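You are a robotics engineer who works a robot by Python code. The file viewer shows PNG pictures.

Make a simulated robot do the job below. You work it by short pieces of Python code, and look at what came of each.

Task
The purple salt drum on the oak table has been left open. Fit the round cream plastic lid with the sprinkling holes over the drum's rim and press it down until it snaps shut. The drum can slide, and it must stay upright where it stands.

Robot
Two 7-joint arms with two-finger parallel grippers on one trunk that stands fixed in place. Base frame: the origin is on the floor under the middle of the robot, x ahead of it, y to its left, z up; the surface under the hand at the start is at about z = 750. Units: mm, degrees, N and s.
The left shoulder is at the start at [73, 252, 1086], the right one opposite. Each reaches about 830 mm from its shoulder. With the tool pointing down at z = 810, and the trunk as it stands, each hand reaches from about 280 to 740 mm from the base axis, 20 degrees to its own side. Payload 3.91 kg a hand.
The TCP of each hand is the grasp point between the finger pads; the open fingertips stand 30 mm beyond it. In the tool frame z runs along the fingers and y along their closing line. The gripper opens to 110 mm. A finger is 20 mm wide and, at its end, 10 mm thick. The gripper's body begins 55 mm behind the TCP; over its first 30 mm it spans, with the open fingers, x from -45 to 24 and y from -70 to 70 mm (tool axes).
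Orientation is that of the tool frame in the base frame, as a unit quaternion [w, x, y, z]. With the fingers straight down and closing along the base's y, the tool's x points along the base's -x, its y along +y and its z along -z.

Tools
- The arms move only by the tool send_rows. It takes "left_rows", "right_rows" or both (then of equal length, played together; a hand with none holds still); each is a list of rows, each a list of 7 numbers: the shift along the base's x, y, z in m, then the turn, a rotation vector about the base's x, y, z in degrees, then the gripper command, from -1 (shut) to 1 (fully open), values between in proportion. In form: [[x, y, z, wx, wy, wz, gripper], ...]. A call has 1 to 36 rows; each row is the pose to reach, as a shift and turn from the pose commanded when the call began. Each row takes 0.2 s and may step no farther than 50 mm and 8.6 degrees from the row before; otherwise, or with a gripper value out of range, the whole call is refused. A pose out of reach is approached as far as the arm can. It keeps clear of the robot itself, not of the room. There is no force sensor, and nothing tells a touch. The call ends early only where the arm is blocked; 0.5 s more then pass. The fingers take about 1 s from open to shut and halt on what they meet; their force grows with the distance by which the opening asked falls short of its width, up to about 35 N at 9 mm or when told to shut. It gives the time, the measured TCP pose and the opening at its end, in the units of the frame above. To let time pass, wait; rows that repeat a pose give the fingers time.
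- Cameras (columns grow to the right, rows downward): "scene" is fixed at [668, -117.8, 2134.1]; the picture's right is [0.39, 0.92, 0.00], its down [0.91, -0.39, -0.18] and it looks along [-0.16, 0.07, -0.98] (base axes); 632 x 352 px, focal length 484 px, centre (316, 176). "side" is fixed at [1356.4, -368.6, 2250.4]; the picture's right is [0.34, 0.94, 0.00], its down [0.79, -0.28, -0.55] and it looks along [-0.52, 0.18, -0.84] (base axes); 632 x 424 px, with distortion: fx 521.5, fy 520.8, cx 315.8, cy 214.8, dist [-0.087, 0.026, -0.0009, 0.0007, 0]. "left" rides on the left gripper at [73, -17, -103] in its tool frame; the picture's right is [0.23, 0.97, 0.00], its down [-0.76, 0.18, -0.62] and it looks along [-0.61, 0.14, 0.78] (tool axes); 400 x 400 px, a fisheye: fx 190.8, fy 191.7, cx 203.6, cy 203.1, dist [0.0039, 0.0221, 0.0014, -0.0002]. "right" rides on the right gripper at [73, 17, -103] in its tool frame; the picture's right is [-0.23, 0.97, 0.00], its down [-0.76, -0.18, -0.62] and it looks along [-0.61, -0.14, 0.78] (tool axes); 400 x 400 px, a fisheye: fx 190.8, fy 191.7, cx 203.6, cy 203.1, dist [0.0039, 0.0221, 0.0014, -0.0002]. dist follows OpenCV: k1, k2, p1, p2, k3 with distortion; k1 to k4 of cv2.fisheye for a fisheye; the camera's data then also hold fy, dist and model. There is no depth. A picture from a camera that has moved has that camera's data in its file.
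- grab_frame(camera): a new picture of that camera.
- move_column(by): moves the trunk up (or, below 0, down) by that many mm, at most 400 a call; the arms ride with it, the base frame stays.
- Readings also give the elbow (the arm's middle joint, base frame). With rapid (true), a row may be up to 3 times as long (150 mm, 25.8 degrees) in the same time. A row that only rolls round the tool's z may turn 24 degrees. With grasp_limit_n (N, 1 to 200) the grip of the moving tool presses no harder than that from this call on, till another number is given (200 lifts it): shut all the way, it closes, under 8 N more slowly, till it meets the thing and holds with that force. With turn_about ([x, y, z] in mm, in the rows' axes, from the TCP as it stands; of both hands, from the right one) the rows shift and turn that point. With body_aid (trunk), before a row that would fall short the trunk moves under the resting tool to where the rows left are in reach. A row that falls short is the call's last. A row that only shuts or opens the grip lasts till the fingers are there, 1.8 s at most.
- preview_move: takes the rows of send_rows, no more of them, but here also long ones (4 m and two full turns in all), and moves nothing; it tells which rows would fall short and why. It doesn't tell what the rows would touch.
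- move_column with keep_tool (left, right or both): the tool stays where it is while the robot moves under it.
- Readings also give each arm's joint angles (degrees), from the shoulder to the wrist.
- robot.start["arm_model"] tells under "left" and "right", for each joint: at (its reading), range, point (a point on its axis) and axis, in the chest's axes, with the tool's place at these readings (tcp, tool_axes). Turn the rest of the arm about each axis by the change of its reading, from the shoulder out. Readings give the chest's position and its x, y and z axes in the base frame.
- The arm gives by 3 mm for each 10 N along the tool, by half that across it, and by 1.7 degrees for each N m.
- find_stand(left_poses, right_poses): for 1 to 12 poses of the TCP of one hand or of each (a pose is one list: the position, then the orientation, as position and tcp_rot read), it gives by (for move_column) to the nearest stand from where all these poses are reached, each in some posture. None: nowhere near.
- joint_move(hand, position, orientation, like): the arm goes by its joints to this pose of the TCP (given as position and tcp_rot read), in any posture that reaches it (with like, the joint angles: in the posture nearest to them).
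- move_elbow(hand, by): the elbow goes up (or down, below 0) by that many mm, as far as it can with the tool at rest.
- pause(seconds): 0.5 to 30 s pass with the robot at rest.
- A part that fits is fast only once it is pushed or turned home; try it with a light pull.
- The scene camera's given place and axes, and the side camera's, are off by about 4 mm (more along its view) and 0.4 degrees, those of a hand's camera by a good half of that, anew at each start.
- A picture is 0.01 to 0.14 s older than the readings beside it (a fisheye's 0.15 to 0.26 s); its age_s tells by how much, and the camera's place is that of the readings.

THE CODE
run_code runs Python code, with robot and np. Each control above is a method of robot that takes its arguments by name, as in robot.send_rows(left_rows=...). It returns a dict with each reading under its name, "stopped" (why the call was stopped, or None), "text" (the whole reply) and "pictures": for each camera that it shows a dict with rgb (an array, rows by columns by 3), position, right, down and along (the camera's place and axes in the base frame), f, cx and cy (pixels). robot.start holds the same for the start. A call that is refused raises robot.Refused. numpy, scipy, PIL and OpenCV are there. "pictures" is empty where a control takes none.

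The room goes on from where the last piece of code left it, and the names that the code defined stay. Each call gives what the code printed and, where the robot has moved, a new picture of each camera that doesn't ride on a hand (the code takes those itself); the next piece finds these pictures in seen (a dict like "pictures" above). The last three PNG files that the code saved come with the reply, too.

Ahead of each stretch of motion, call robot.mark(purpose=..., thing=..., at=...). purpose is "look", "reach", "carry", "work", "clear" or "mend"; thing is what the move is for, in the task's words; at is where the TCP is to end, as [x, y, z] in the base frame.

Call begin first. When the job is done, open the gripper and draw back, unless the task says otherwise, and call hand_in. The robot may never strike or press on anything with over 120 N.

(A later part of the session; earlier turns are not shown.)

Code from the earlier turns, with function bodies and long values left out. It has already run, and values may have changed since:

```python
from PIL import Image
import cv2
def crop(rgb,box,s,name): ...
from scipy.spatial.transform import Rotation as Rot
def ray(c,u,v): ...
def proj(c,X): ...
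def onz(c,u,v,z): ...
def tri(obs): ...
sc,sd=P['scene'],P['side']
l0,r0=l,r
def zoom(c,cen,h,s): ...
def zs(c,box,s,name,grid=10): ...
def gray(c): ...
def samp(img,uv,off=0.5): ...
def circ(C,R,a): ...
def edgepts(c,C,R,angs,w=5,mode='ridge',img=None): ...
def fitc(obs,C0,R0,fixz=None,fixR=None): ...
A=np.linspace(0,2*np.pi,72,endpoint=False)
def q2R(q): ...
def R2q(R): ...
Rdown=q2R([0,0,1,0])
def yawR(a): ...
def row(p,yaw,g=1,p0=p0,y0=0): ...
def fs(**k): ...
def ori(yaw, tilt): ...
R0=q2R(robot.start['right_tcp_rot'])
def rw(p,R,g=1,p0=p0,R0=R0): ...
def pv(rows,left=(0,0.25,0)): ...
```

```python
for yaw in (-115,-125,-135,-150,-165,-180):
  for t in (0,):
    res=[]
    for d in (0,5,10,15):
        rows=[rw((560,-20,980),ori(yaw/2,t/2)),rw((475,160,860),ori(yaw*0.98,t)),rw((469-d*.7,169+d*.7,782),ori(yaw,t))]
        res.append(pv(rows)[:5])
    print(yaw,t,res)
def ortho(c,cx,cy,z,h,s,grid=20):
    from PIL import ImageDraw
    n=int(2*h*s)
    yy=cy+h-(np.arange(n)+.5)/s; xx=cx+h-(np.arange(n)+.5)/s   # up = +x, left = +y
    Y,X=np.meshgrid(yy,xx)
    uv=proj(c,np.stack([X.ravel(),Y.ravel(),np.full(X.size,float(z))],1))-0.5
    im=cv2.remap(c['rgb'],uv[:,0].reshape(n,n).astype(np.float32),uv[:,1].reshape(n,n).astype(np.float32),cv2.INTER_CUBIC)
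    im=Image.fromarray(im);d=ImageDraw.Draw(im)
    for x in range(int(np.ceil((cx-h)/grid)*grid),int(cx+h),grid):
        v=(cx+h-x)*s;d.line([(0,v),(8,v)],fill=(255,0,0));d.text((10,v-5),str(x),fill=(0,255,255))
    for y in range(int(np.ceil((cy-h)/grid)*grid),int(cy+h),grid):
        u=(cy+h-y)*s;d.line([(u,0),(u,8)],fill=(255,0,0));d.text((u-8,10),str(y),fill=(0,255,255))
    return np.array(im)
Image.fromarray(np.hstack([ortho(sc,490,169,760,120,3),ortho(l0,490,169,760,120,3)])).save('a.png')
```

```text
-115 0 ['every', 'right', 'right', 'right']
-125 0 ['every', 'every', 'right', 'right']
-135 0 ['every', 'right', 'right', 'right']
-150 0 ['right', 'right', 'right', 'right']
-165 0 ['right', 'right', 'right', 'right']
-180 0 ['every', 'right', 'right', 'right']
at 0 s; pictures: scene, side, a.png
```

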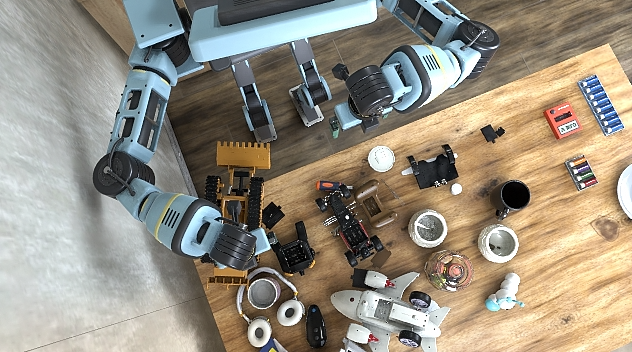

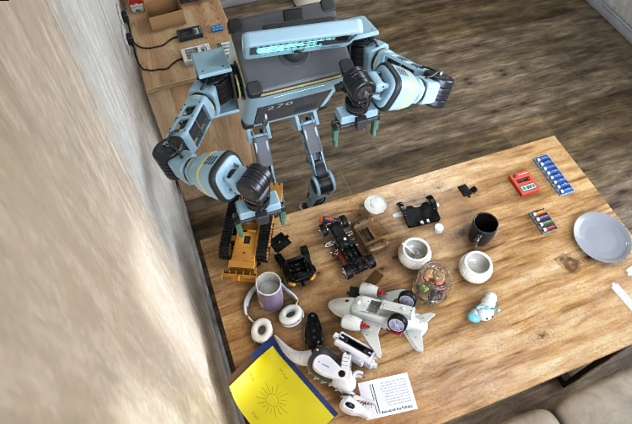

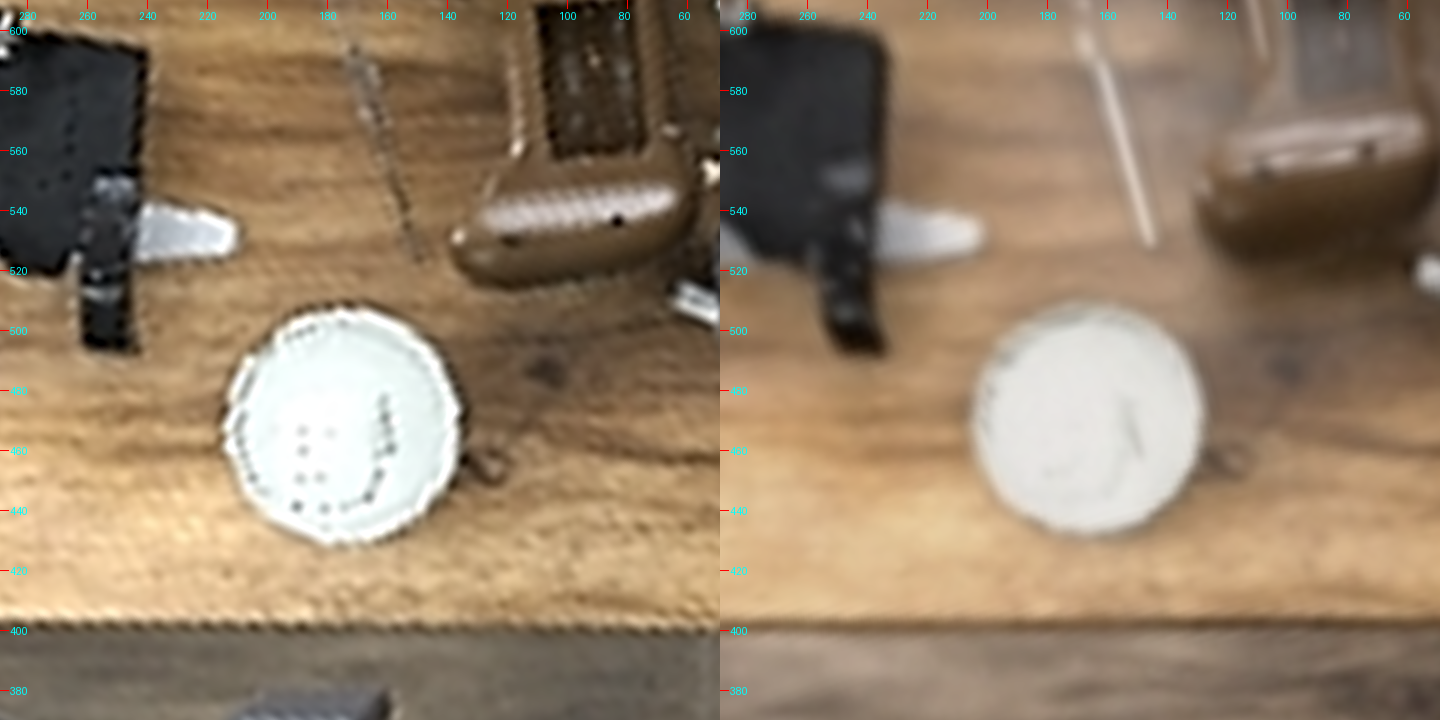

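```python
from scipy.interpolate import PchipInterpolator
cmd={'p':np.array(robot.start['right_position'],float),'R':R0,'yaw':0.,'tilt':0.,'g':1.}
def gw(w): return float(np.clip(-1+2*w/110,-1,1))
def plan(wps,step=35,astep=6.5,nmin=2,ease=True):
    # wps: list of (p,yaw,tilt,g)
    V=np.array([[*cmd['p'],cmd['yaw'],cmd['tilt'],cmd['g']]]+[[*p,y,t,g] for p,y,t,g in wps],float)
    seg=np.maximum(np.maximum(np.linalg.norm(np.diff(V[:,:3],axis=0),axis=1)/step,np.abs(np.diff(V[:,3]))/astep),1e-3)
    S=np.r_[0,np.cumsum(seg)];f=PchipInterpolator(S,V)
    n=max(nmin,int(np.ceil(S[-1]*(1.2 if ease else 1))))
    u=np.arange(1,n+1)/n
    if ease: u=0.6*u+0.4*(3*u**2-2*u**3)
    W=f(u*S[-1])
    rows=[rw(w[:3],ori(w[3],w[4]),float(np.clip(w[5],-1,1)),cmd['p'],cmd['R']) for w in W]
    return rows,W,u
def commit(w):
    cmd.update(p=np.array(w[:3]),yaw=w[3],tilt=w[4],g=w[5],R=ori(w[3],w[4]))
def show(o):
    print({k:o[k] for k in o if k.startswith('right_') or k in('stopped','time_s','chest position')})
rows,W,u=plan([((545,-30,985),-42,2,0.9),((478,150,895),-78,3.5,gw(99)),((470,167,855),-80,3.5,gw(98))])
n=len(rows);print(n)
ul=np.clip(np.arange(1,n+1)/10,0,1);ul=0.5*ul+0.5*(3*ul**2-2*ul**3)
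lrows=[[0,0.25*a,0,0,0,0,1] for a in ul]
t=robot.preview_move(right_rows=rows,left_rows=lrows)['text'];print(t)
if t.startswith('every'):
    robot.mark(purpose='reach',thing='cream plastic lid',at=[470,167,855])
    o=robot.send_rows(right_rows=rows,left_rows=lrows);commit(W[-1]);print(o['text'])
    robot.pause(seconds=0.5) if False else None
    r1=robot.grab_frame(camera='right')['pictures']['right'];l1=robot.grab_frame(camera='left')['pictures']['left']
    print({a:b for a,b in r1.items() if a!='rgb'})
    Image.fromarray(np.hstack([r1['rgb'],l1['rgb']])).resize((1600,800),Image.BICUBIC).save('c.png')
```

```text
17
every row is in reach
time_s: 4.0
left_position: [424.6, 338.1, 1104.5]
left_tcp_rot: [0.0, -0.002, 1.0, 0.0]
left_grip_width: 110.0
left_joint angles: [145.2, 63.6, -81.6, 109.6, 111.8, -114.0, 51.5]
left_elbow: [232.2, 537.5, 1159.8]
right_position: [468.7, 164.9, 854.8]
right_tcp_rot: [-0.024, 0.643, 0.765, 0.02]
right_grip_width: 98.1
right_joint angles: [118.4, -13.7, -94.1, 66.4, -89.7, 82.5, -19.9]
right_elbow: [389.0, -141.8, 1067.8]
left joints allow a turn about the tool's z of: [220.0, -120.0]
right joints allow a turn about the tool's z of: [190.0, -150.0]
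trunk travel left (down, up): [-350.0, 164.0]
chest position: [55.8, 0.5, 1093.6]
chest axes: [[0.858, 0.0, -0.5137], [0.0, 1.0, 0.0], [0.5137, 0.0, 0.858]]
{'position': array([473.4, 232.3, 962.8]), 'right': array([ 0.9984, -0.054 , -0.0136]), 'down': array([-0.0363, -0.8165,  0.5761]), 'along': array([-0.0423, -0.5747, -0.8172]), 'f': 190.8, 'cx': 203.6, 'cy': 203.1, 'fy': 191.7, 'dist': array([ 0.0039,  0.0221,  0.0014, -0.0002]), 'model': 'fisheye', 'age_s': 0.227}
at 4 s; pictures: scene, side, c.png
```

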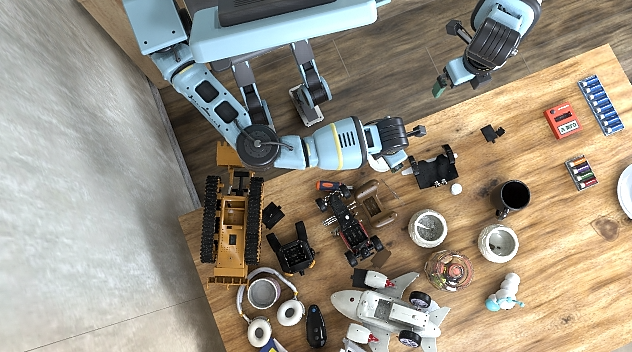

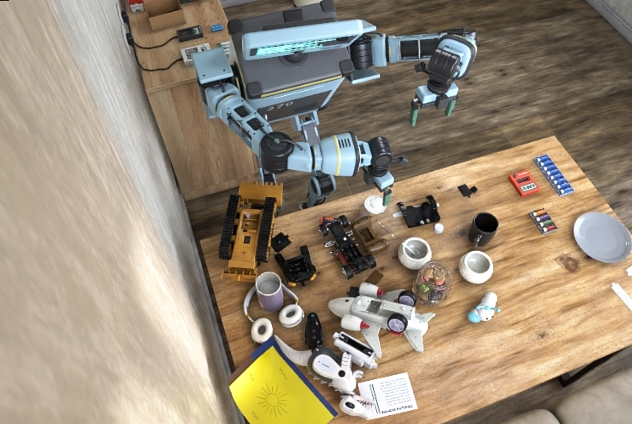

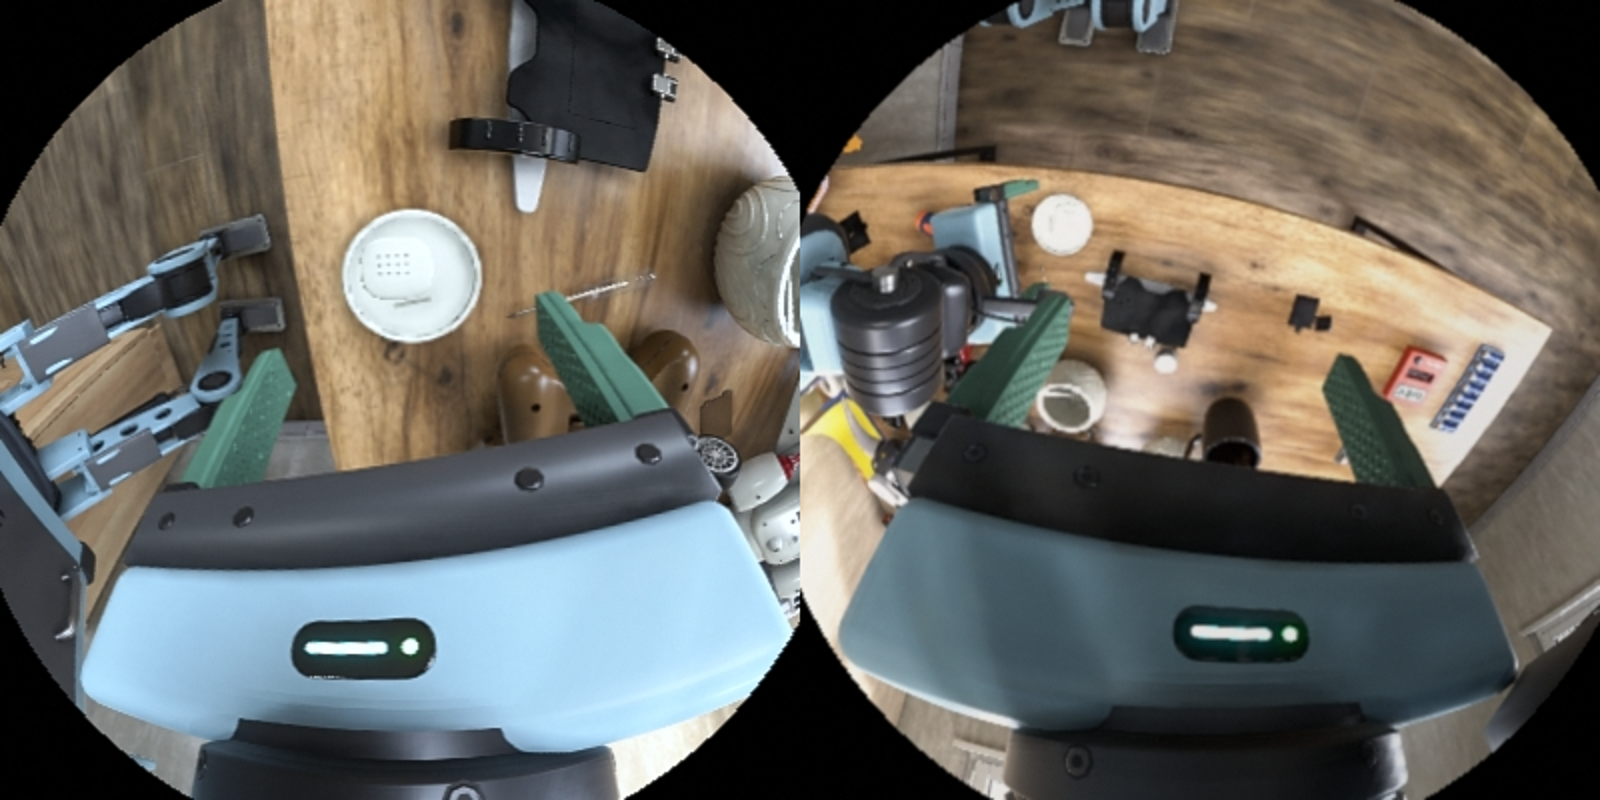

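```python
r1=robot.grab_frame(camera='right')['pictures']['right'];print(r1['position'],r1['age_s'])
sc1,sd1=seen['scene'],seen['side']
zs(r1,(160,90,260,195),10,'a.png')
Image.fromarray(np.hstack([ortho(r1,480,169,750,100,3.5),ortho(l1,480,169,750,100,3.5)])).save('b.png')
Image.fromarray(np.hstack([ortho(l0,480,169,750,100,3.5),ortho(sd,480,169,750,100,3.5)])).save('c.png')
```

```text
[473.4 232.3 962.8] 0.227
at 4 s; pictures: a.png, b.png, c.png
```

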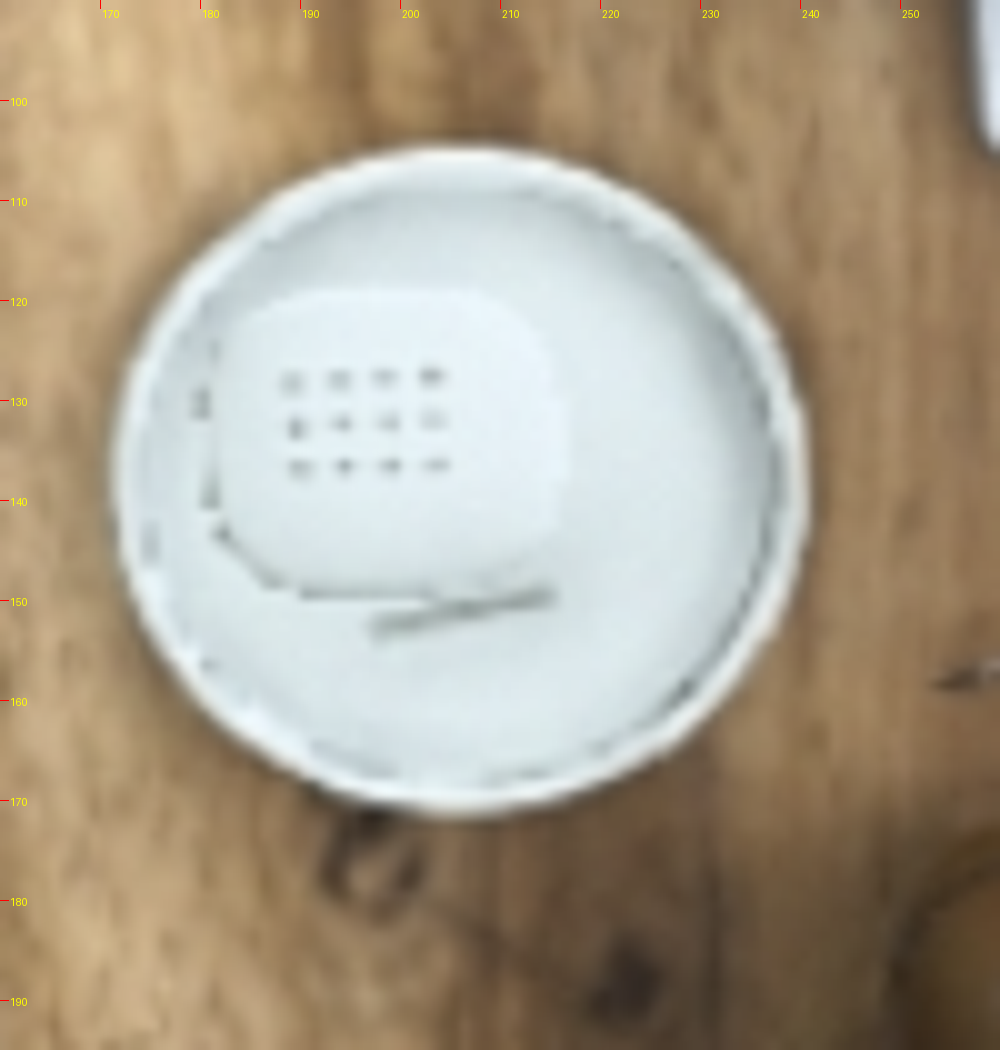

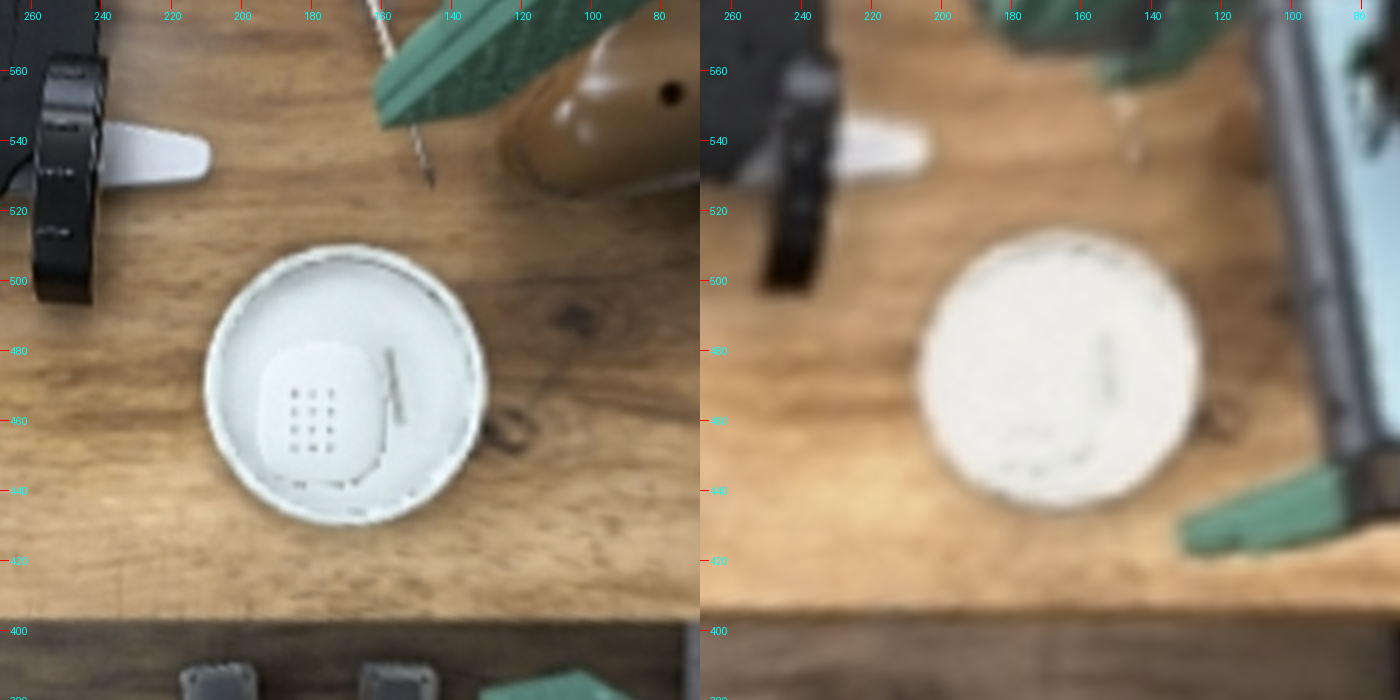

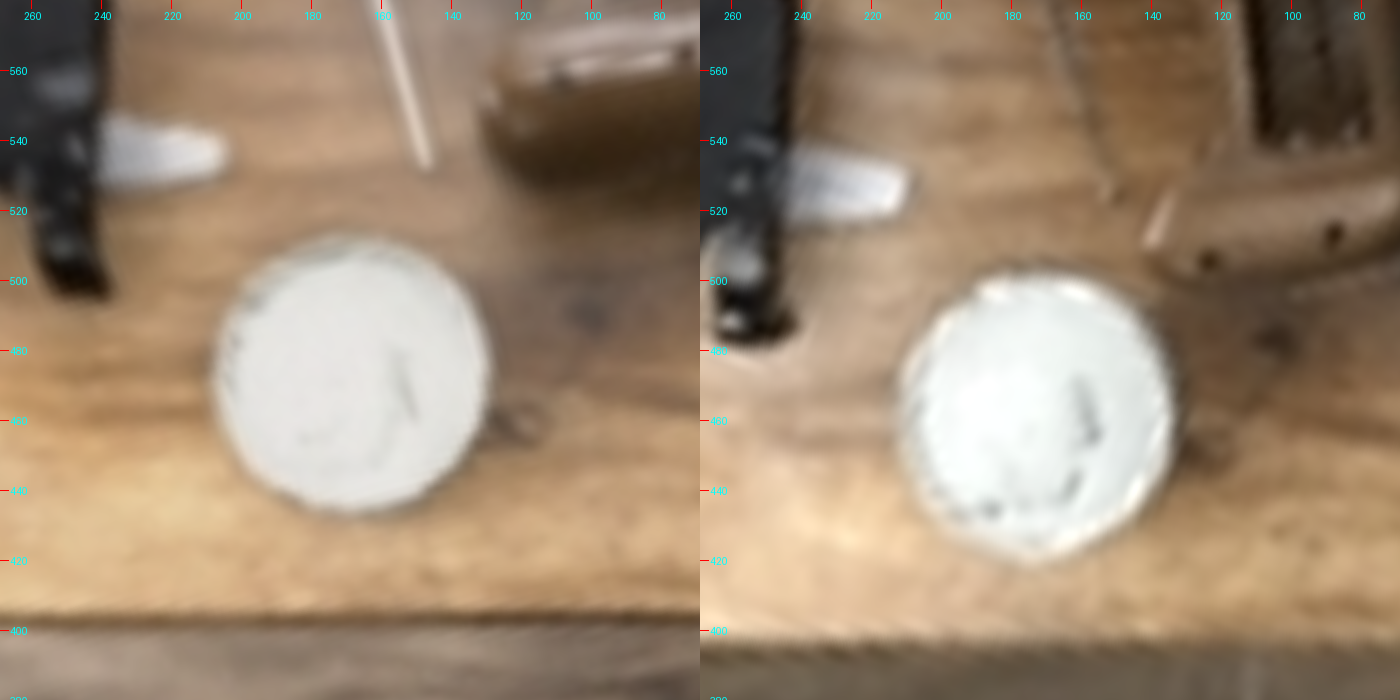

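```python
def go(wps,step=35,astep=6.5,nmin=2,ease=True,hold=0,**k):
    rows,W,u=plan(wps,step,astep,nmin,ease)
    rows=rows+[rows[-1]]*hold
    t=robot.preview_move(right_rows=rows)['text']
    if not t.startswith('every'):
        print('NOT SENT',t);return None
    o=robot.send_rows(right_rows=rows,**k);commit(W[-1]);show(o);print('cmd',cmd['p']);return o
def gr(): return robot.grab_frame(camera='right')['pictures']['right']
o1=o
robot.mark(purpose='reach',thing='cream plastic lid',at=[471,171,805])
o2=go([((471.5,172,805),-80,3.5,gw(98))],step=20)
r2=gr();print(r2['position'])
Image.fromarray(r2['rgb']).resize((1000,1000),Image.BICUBIC).save('a.png')
Image.fromarray(np.hstack([ortho(r1,480,169,750,100,3.5),ortho(r2,480,169,750,100,3.5)])).save('b.png')
```

```text
{'stopped': None, 'time_s': 5.2, 'right_position': [468.8, 171.2, 803.9], 'right_tcp_rot': [-0.024, 0.643, 0.765, 0.02], 'right_grip_width': 98.1, 'right_joint angles': [113.5, -15.8, -97.5, 62.1, -92.4, 78.6, -21.6], 'right_elbow': [385.1, -133.5, 1039.5], 'chest position': [55.9, 0.5, 1093.6]}
cmd [471.5 172.  805. ]
[474.8 238.8 910.3]
at 5 s; pictures: scene, side, a.png, b.png
```

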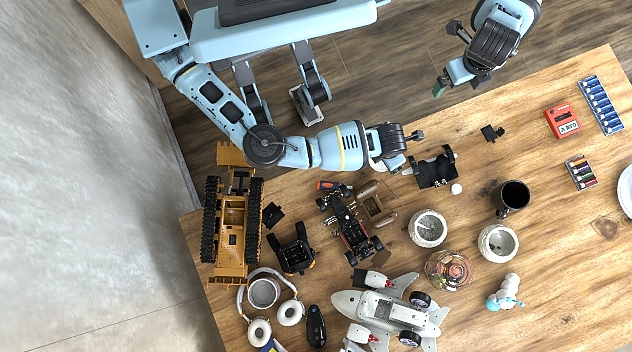

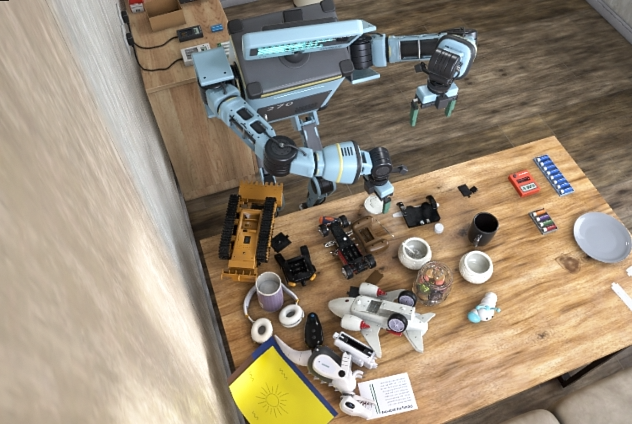

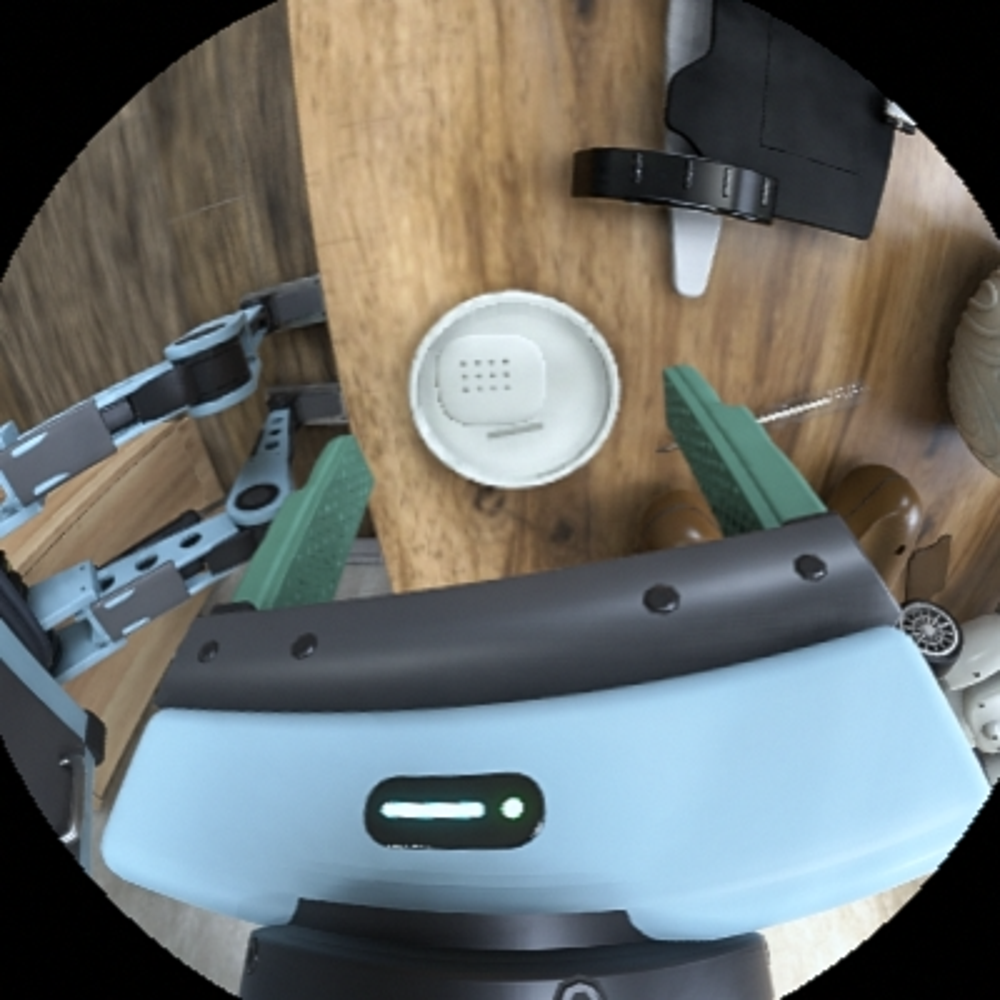

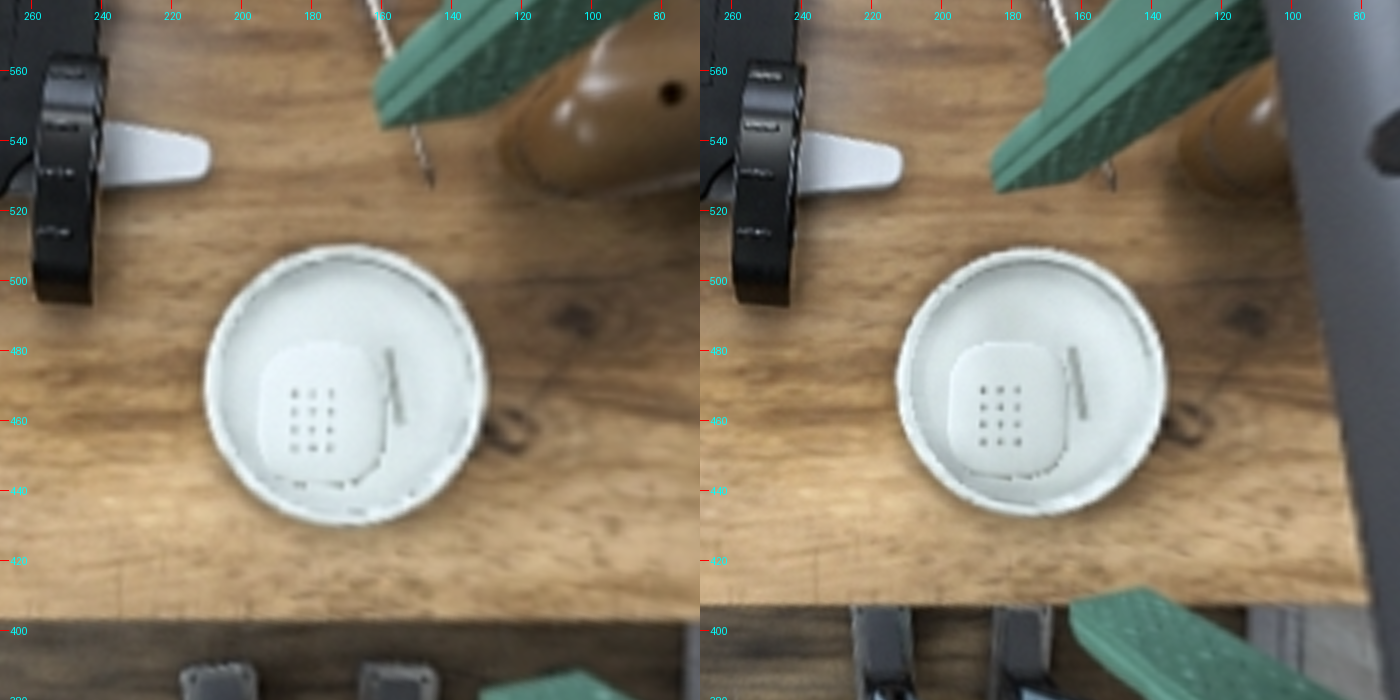

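```python
r2old=r2
r2=gr();print(r2['position'],r2['age_s'],np.abs(r2['rgb'].astype(int)-r2old['rgb']).mean())
Image.fromarray(np.hstack([ortho(r1,480,169,750,100,3.5),ortho(r2,480,169,750,100,3.5)])).save('b.png')
```

```text
[474.8 238.8 910.3] 0.24 8.997208333333333
at 5 s; pictures: b.png
```

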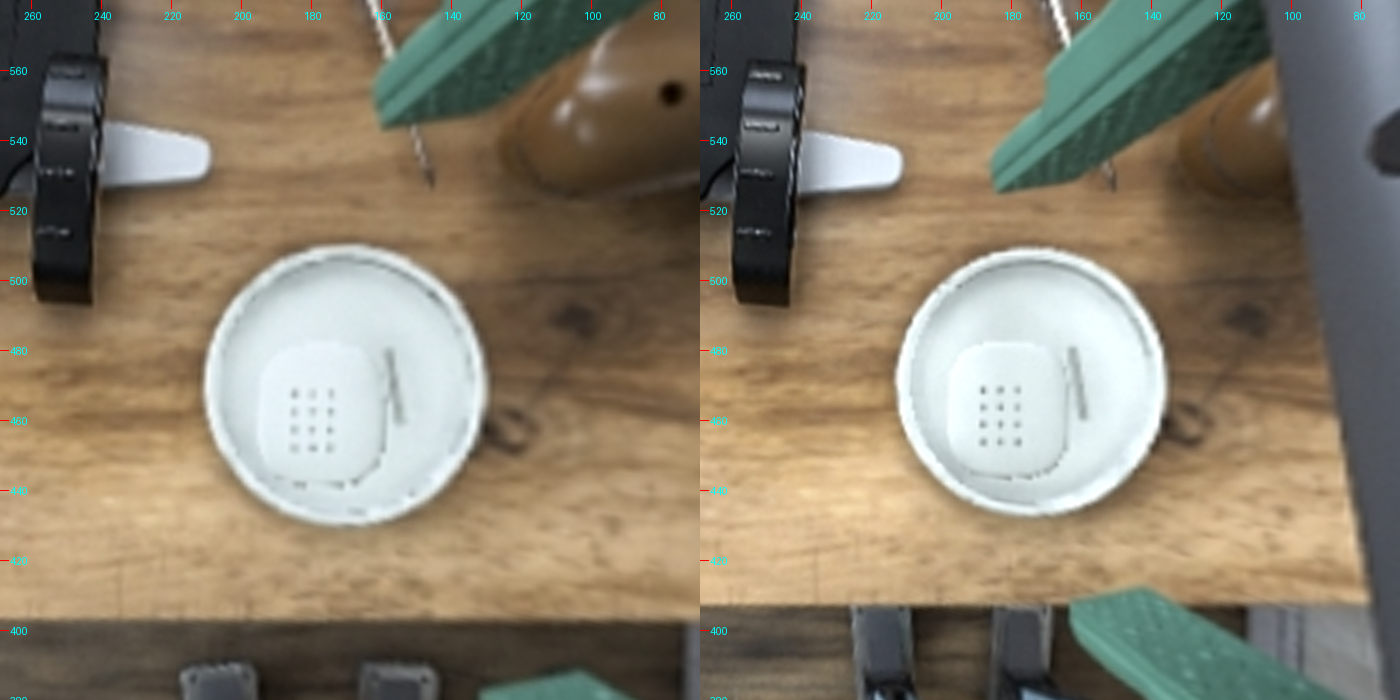

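```python
def ortho_raw(c,cx,cy,z,h,s):
    n=int(2*h*s)
    yy=cy+h-(np.arange(n)+.5)/s; xx=cx+h-(np.arange(n)+.5)/s
    Y,X=np.meshgrid(yy,xx)
    uv=proj(c,np.stack([X.ravel(),Y.ravel(),np.full(X.size,float(z))],1))-0.5
    return cv2.remap(c['rgb'],uv[:,0].reshape(n,n).astype(np.float32),uv[:,1].reshape(n,n).astype(np.float32),cv2.INTER_CUBIC)
def hp(im,s1=1.5,s2=8):
    g=im.astype(np.float32).mean(2);return cv2.GaussianBlur(g,(0,0),s1)-cv2.GaussianBlur(g,(0,0),s2)
def match(ca,cb,pts,z=750,h=14,m=14,s=2,s1=1.5):
    out=[]
    for x,y in pts:
        a=hp(ortho_raw(ca,x,y,z,h+m,s),s1);b=hp(ortho_raw(cb,x,y,z,h+m,s),s1)
        t=a[m*s:-m*s,m*s:-m*s];R=cv2.matchTemplate(b,t,cv2.TM_CCOEFF_NORMED)
        i,j=np.unravel_index(R.argmax(),R.shape)
        if 0<i<R.shape[0]-1 and 0<j<R.shape[1]-1:
            di=0.5*(R[i-1,j]-R[i+1,j])/(R[i-1,j]-2*R[i,j]+R[i+1,j]);dj=0.5*(R[i,j-1]-R[i,j+1])/(R[i,j-1]-2*R[i,j]+R[i,j+1])
            out.append((x,y,x-(i+di-m*s)/s,y-(j+dj-m*s)/s,R.max()))
    return np.array(out)
pts=[(x,y) for x in (425,450,475) for y in (110,235,270,300)]+[(422,y) for y in (140,170,200)]+[(490,110),(500,225),(570,200),(590,205),(610,220),(560,190)]
M=match(r1,r2,pts)
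np.set_printoptions(suppress=True,precision=2,linewidth=150)
print(np.c_[M[:,:2],M[:,2:4]-M[:,:2],M[:,4]])
for k in ('right','down','along'): print(r1[k]*100,r2[k]*100)
```

```text
[[425.   110.     3.43   7.46   0.89]
 [425.   235.     3.05   1.21   0.93]
 [425.   270.     2.9   -0.81   0.93]
 [425.   300.     2.79  -3.39   0.78]
 [450.   110.     2.14   7.42   0.95]
 [450.   235.     1.6    1.     0.96]
 [450.   270.     1.66  -0.57   0.94]
 [450.   300.     1.62  -7.57   0.43]
 [475.   110.     1.06   7.21   0.92]
 [475.   235.     0.76   0.89   0.96]
 [475.   270.     0.76  -0.47   0.96]
 [475.   300.     0.74 -10.59   0.76]
 [422.   140.     2.96   4.3    0.9 ]
 [422.   170.     2.78   4.46   0.92]
 [422.   200.     3.02   3.44   0.94]
 [490.   110.    -0.09   7.64   0.94]
 [500.   225.    -0.56   1.71   0.93]
 [570.   200.    -4.11   3.15   0.96]
 [590.   205.    -5.13   2.92   0.93]
 [610.   220.    -6.3    1.12   0.93]
 [560.   190.    -3.69   3.65   0.96]]
[99.84 -5.4  -1.36] [99.85 -5.3  -1.52]
[ -3.63 -81.65  57.61] [ -3.46 -81.73  57.52]
[ -4.23 -57.47 -81.72] [ -4.29 -57.37 -81.79]
at 5 s; pictures: none, as the robot has not moved
```

```python
o=robot.pause(seconds=0.5);show(o)
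r2=gr();print(r2['position'],r2['age_s'])
M=match(r1,r2,pts)
print(np.c_[M[:,:2],M[:,2:4]-M[:,:2],M[:,4]])
Image.fromarray(np.hstack([ortho(r1,480,169,750,100,3.5),ortho(r2,480,169,750,100,3.5)])).save('b.png')
```

```text
{'stopped': None, 'time_s': 5.7, 'right_position': [468.6, 171.2, 804.0], 'right_tcp_rot': [-0.024, 0.643, 0.765, 0.02], 'right_grip_width': 98.1, 'right_joint angles': [113.5, -15.8, -97.5, 62.2, -92.5, 78.6, -21.5], 'right_elbow': [385.1, -133.5, 1039.5], 'chest position': [55.8, 0.4, 1093.6]}
[474.5 238.8 910.4] 0.217
[[425.   110.     0.98   0.9    0.95]
 [425.   235.     0.65  -0.01   0.98]
 [425.   270.     0.57  -0.36   0.99]
 [425.   300.     0.42  -2.28   0.72]
 [450.   110.     0.7    1.06   0.98]
 [450.   235.     0.41  -0.05   0.99]
 [450.   270.     0.35  -0.24   0.99]
 [450.   300.     0.    -8.41   0.44]
 [475.   110.     0.55   0.93   0.96]
 [475.   235.     0.28  -0.09   0.98]
 [475.   270.     0.2   -0.32   0.98]
 [475.   300.     0.26 -10.46   0.75]
 [422.   140.     0.47  -0.1    0.91]
 [422.   170.     0.38   0.48   0.96]
 [422.   200.     0.59   0.21   0.97]
 [490.   110.     0.26   1.21   0.95]
 [500.   225.     0.09   0.25   0.98]
 [570.   200.    -0.48   0.45   0.98]
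 [590.   205.    -0.67   0.49   0.95]
 [610.   220.    -0.82  -0.43   0.95]
 [560.   190.    -0.36   0.65   0.99]]
at 6 s; pictures: scene, side, b.png
```

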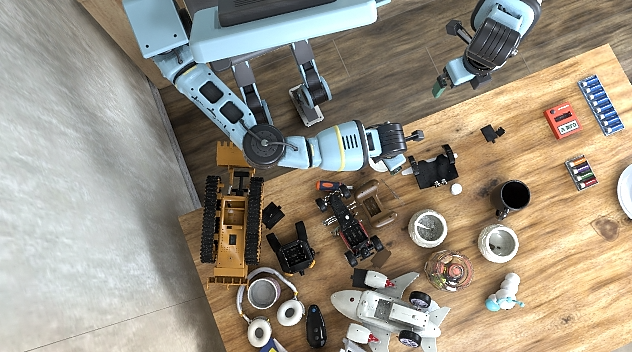

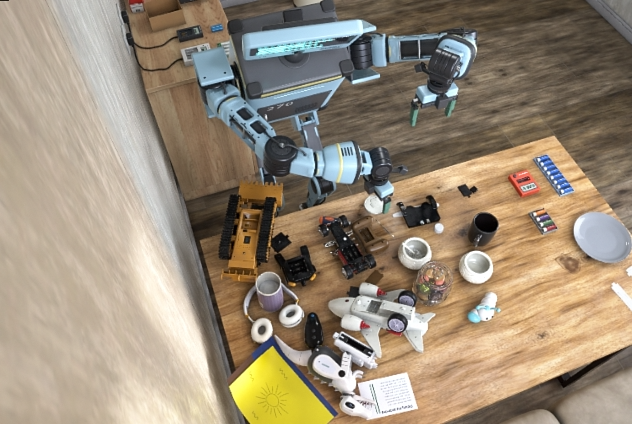

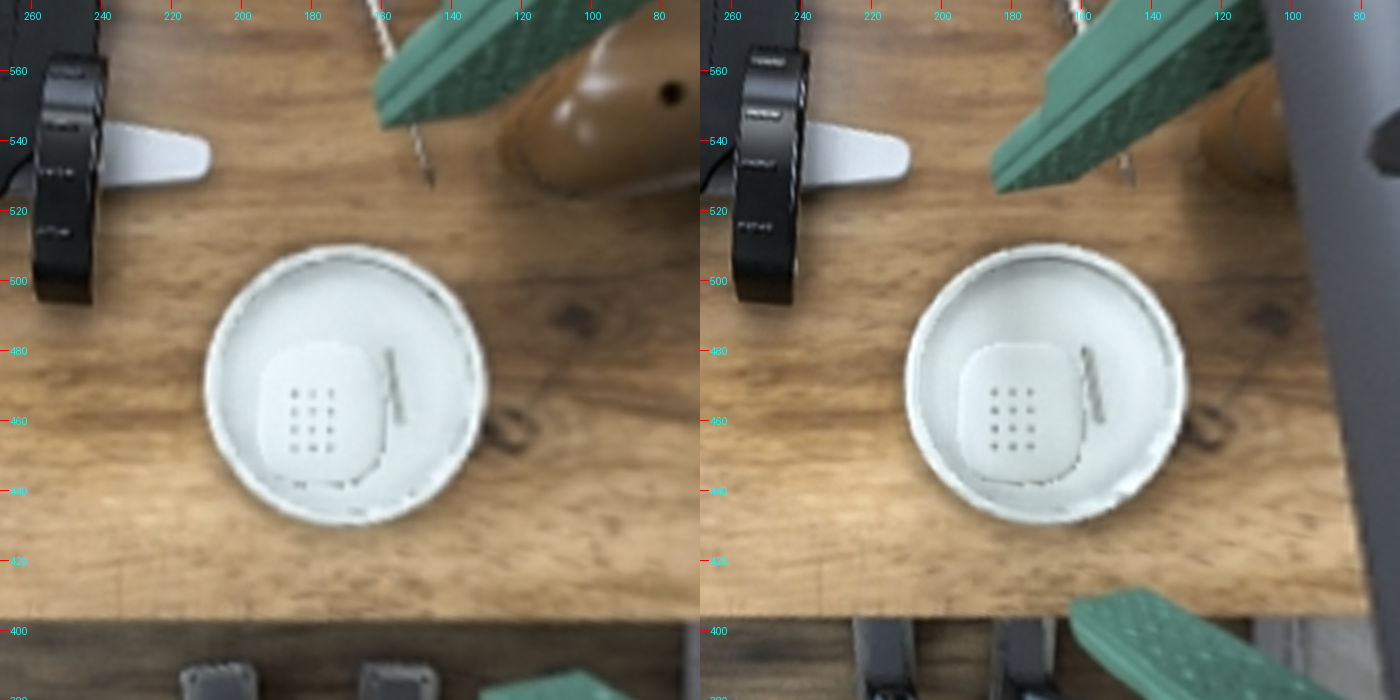

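```python
o2=o
def tcp(o): return np.array(o['right_position']),q2R(o['right_tcp_rot'])
p2,R2=tcp(o2)
def intool(c,p,R):
    Ri=R.inv();return dict(c,position=Ri.apply(c['position']-p),right=Ri.apply(c['right']),down=Ri.apply(c['down']),along=Ri.apply(c['along']))
ct=intool(r2,p2,ori(-80,3.5));print(ct['position'],ct['right'],ct['down'],ct['along'])
for nm,c,o_ in (('r0',r0,robot.start),('r1',r1,o1)):
    c_=intool(c,*tcp(o_));print(nm,c_['position'],c_['right']*100,c_['down']*100,c_['along']*100)
from PIL import ImageDraw
def overlay(c,box,s,P3s,name=None,cols=('red','yellow','cyan','magenta')):
    im=zs(c,box,s,None);d=ImageDraw.Draw(im)
    for k,P3 in enumerate(P3s):
        for u,v in proj(c,P3):
            x,y=(u-box[0])*s,(v-box[1])*s;d.ellipse([x-1.5,y-1.5,x+1.5,y+1.5],fill=cols[k%4])
    if name: im.save(name)
    return im
w=98.1/2
F=[np.array([[x,sg*(w+dy),30] for x in np.linspace(-10,10,11) for dy in (0,10)]+[[x,sg*w,z] for x in (-10,10) for z in range(-30,30,4)]) for sg in (-1,1)]
a=overlay(ct,(95,155,175,250),9,F);b=overlay(ct,(255,130,335,225),9,F)
Image.fromarray(np.hstack([np.array(a),np.array(b)])).save('a.png')
zs(r2,(150,110,265,215),9,'b.png')
for nm,c in (('r1',r1),('r2',r2)):
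    C=np.array([470.7,173.5,758]);ptsL=edgepts(c,C,38,A,3.5,'fall',c['rgb'][:,:,2].astype(float))
    for z in (755,758,761): print(nm,fitc([(c,ptsL)],C,38,fixz=z))
```

```text
[  71.92   17.55 -102.2 ] [-0.23  0.97  0.  ] [-0.76 -0.18 -0.62] [-0.61 -0.14  0.78]
r0 [  73.9   16.7 -101.9] [-22.79  97.37   0.1 ] [-76.22 -17.77 -62.23] [-60.58 -14.27  78.27]
r1 [  72.21   16.2  -103.7 ] [-22.53  97.42  -0.07] [-76.05 -17.64 -62.48] [-60.88 -14.03  78.07]
r1 (array([469.96, 171.88, 755.  ,  39.1 ]), 0.14)
r1 (array([470.01, 172.75, 758.  ,  38.53]), 0.14)
r1 (array([470.06, 173.62, 761.  ,  37.97]), 0.14)
r2 (array([470.32, 172.5 , 755.  ,  38.81]), 0.11)
r2 (array([470.4 , 173.78, 758.  ,  38.06]), 0.11)
r2 (array([470.48, 175.06, 761.  ,  37.31]), 0.11)
at 6 s; pictures: a.png, b.png
```

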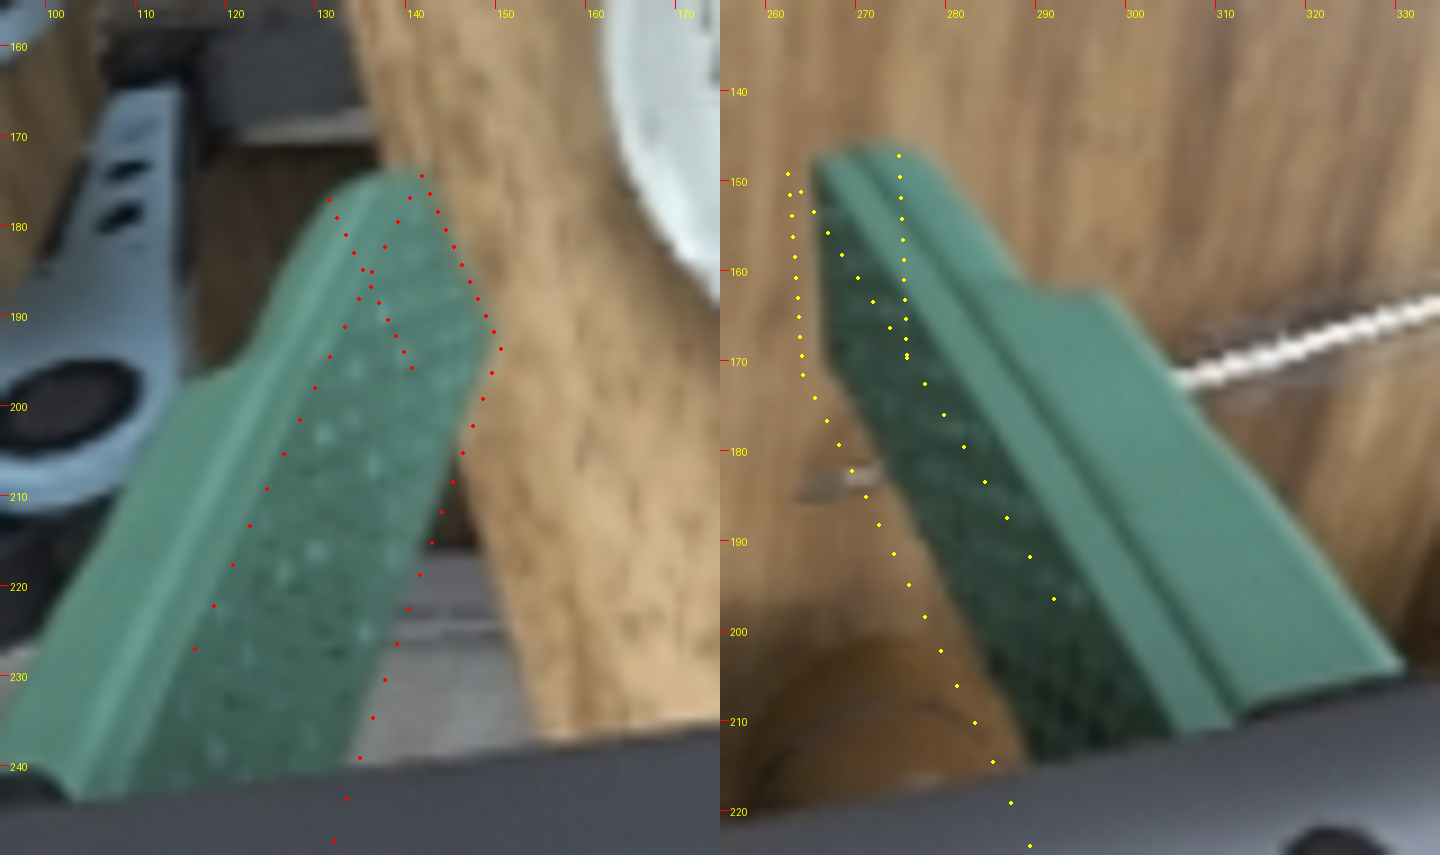

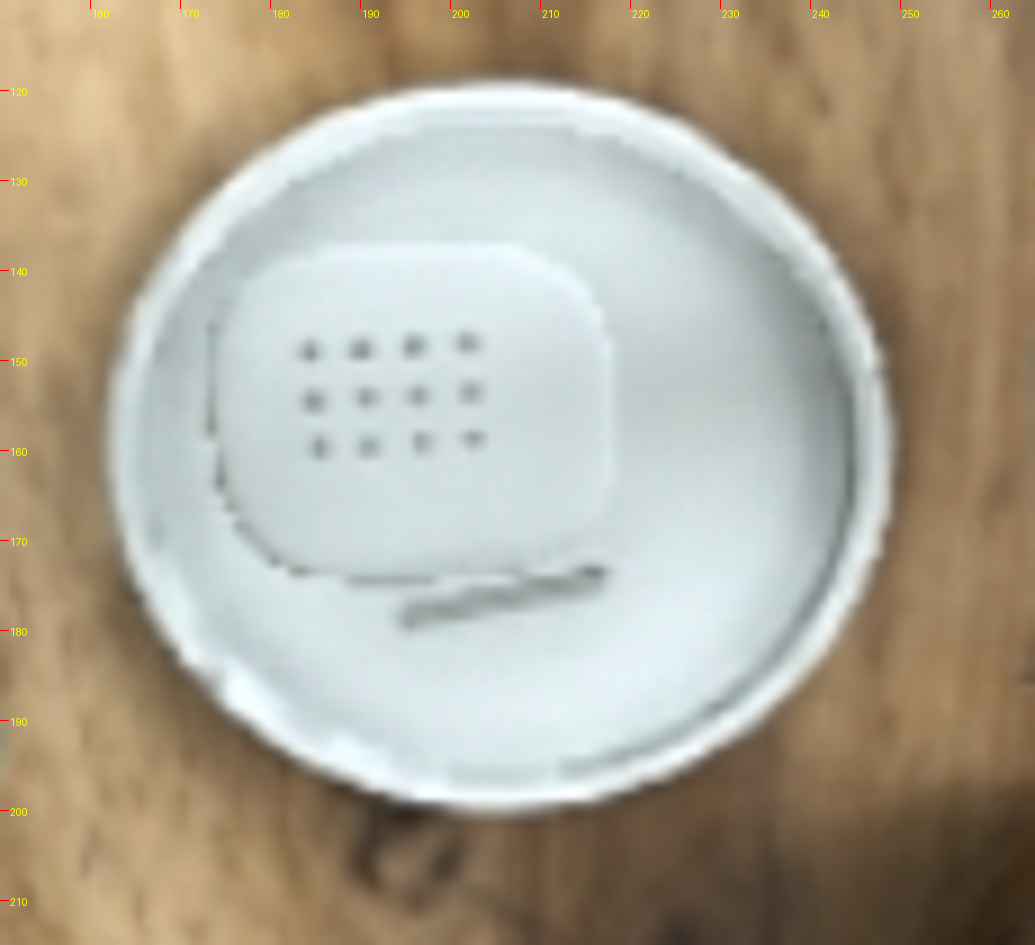

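```python
Image.fromarray(np.hstack([np.array(zs(l1,(70,130,160,225),8,None)),np.array(zs(l1,(250,165,340,260),8,None))])).save('a.png')
Image.fromarray(np.hstack([np.array(zs(r0,(80,160,170,255),8,None)),np.array(zs(r0,(260,135,350,230),8,None))])).save('b.png')
# wood-grain matches on the table plane
def grid(xs,ys): return [(x,y) for x in xs for y in ys]
sets={}
cand=[(425,110),(425,235),(425,270),(450,235),(450,270),(460,112),(490,103),(430,60),(460,50),(440,310),(570,200),(600,205)]
for nm,ca,cb,s1,h in (('r2-l0',r2,l0,4,20),('r2-l1',r2,l1,4,20),('r2-sc',r2,sc,4,20),('r2-sd',r2,sd,4,20)):
    M=match(ca,cb,cand,h=h,m=12,s1=s1);print(nm);print(np.c_[M[:,:2],M[:,2:4]-M[:,:2],M[:,4]]);sets[nm]=(ca,cb,M)
Image.fromarray(np.vstack([np.hstack([ortho(r0,600,-120,750,250,1.4),ortho(sc,600,-120,750,250,1.4)]),np.hstack([ortho(l0,600,-120,750,250,1.4),ortho(sd,600,-120,750,250,1.4)])])).save('c.png')
```

```text
r2-l0
[[425.   110.     1.6   -5.44   0.85]
 [425.   235.     1.62  -5.56   0.97]
 [425.   270.     1.7   -5.89   0.97]
 [450.   235.     0.74  -3.93   0.93]
 [450.   270.     0.77  -5.97   0.9 ]
 [460.   112.     1.95  -0.85   0.86]
 [490.   103.     0.89  -5.22   0.72]
 [440.   310.     2.46  10.42   0.16]
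 [570.   200.     0.1   -4.     0.9 ]
 [600.   205.     0.12  -4.96   0.83]]
r2-l1
[[425.   235.     2.68  -4.79   0.98]
 [425.   270.     2.65  -4.76   0.98]
 [450.   235.     2.28  -4.29   0.96]
 [450.   270.     2.23  -4.96   0.93]
 [460.   112.     3.15  -3.34   0.79]
 [440.   310.     1.57  -8.21   0.16]
 [570.   200.     2.81   8.6    0.64]
 [600.   205.     2.53   1.77   0.72]]
r2-sc
[[425.   110.    -4.62   3.35   0.93]
 [425.   235.    -2.84   3.47   0.97]
 [425.   270.    -2.52   3.52   0.98]
 [450.   235.    -2.71   3.9    0.96]
 [450.   270.    -2.14   3.15   0.96]
 [460.   112.    -4.19   7.63   0.78]
 [490.   103.    -4.34   2.63   0.78]
 [430.    60.    -4.61   8.13   0.08]
 [460.    50.    -4.7   -2.3    0.11]
 [440.   310.    -1.94   2.03   0.16]
 [570.   200.    -3.73   1.19   0.96]
 [600.   205.    -3.56   1.46   0.88]]
r2-sd
[[425.   110.    -6.95  -1.53   0.84]
 [425.   235.    -6.35  -0.79   0.89]
 [425.   270.    -5.72  -0.75   0.92]
 [450.   235.    -6.88  -0.73   0.73]
 [450.   270.    -5.91  -1.52   0.57]
 [460.   112.    -7.59   3.59   0.79]
 [490.   103.    -6.63  -1.66   0.53]
 [430.    60.    -6.55   2.85   0.09]
 [460.    50.    11.05   3.15   0.22]
 [570.   200.    -6.37  -0.46   0.86]
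 [600.   205.    -6.74  -1.6    0.89]]
at 6 s; pictures: a.png, b.png, c.png
```

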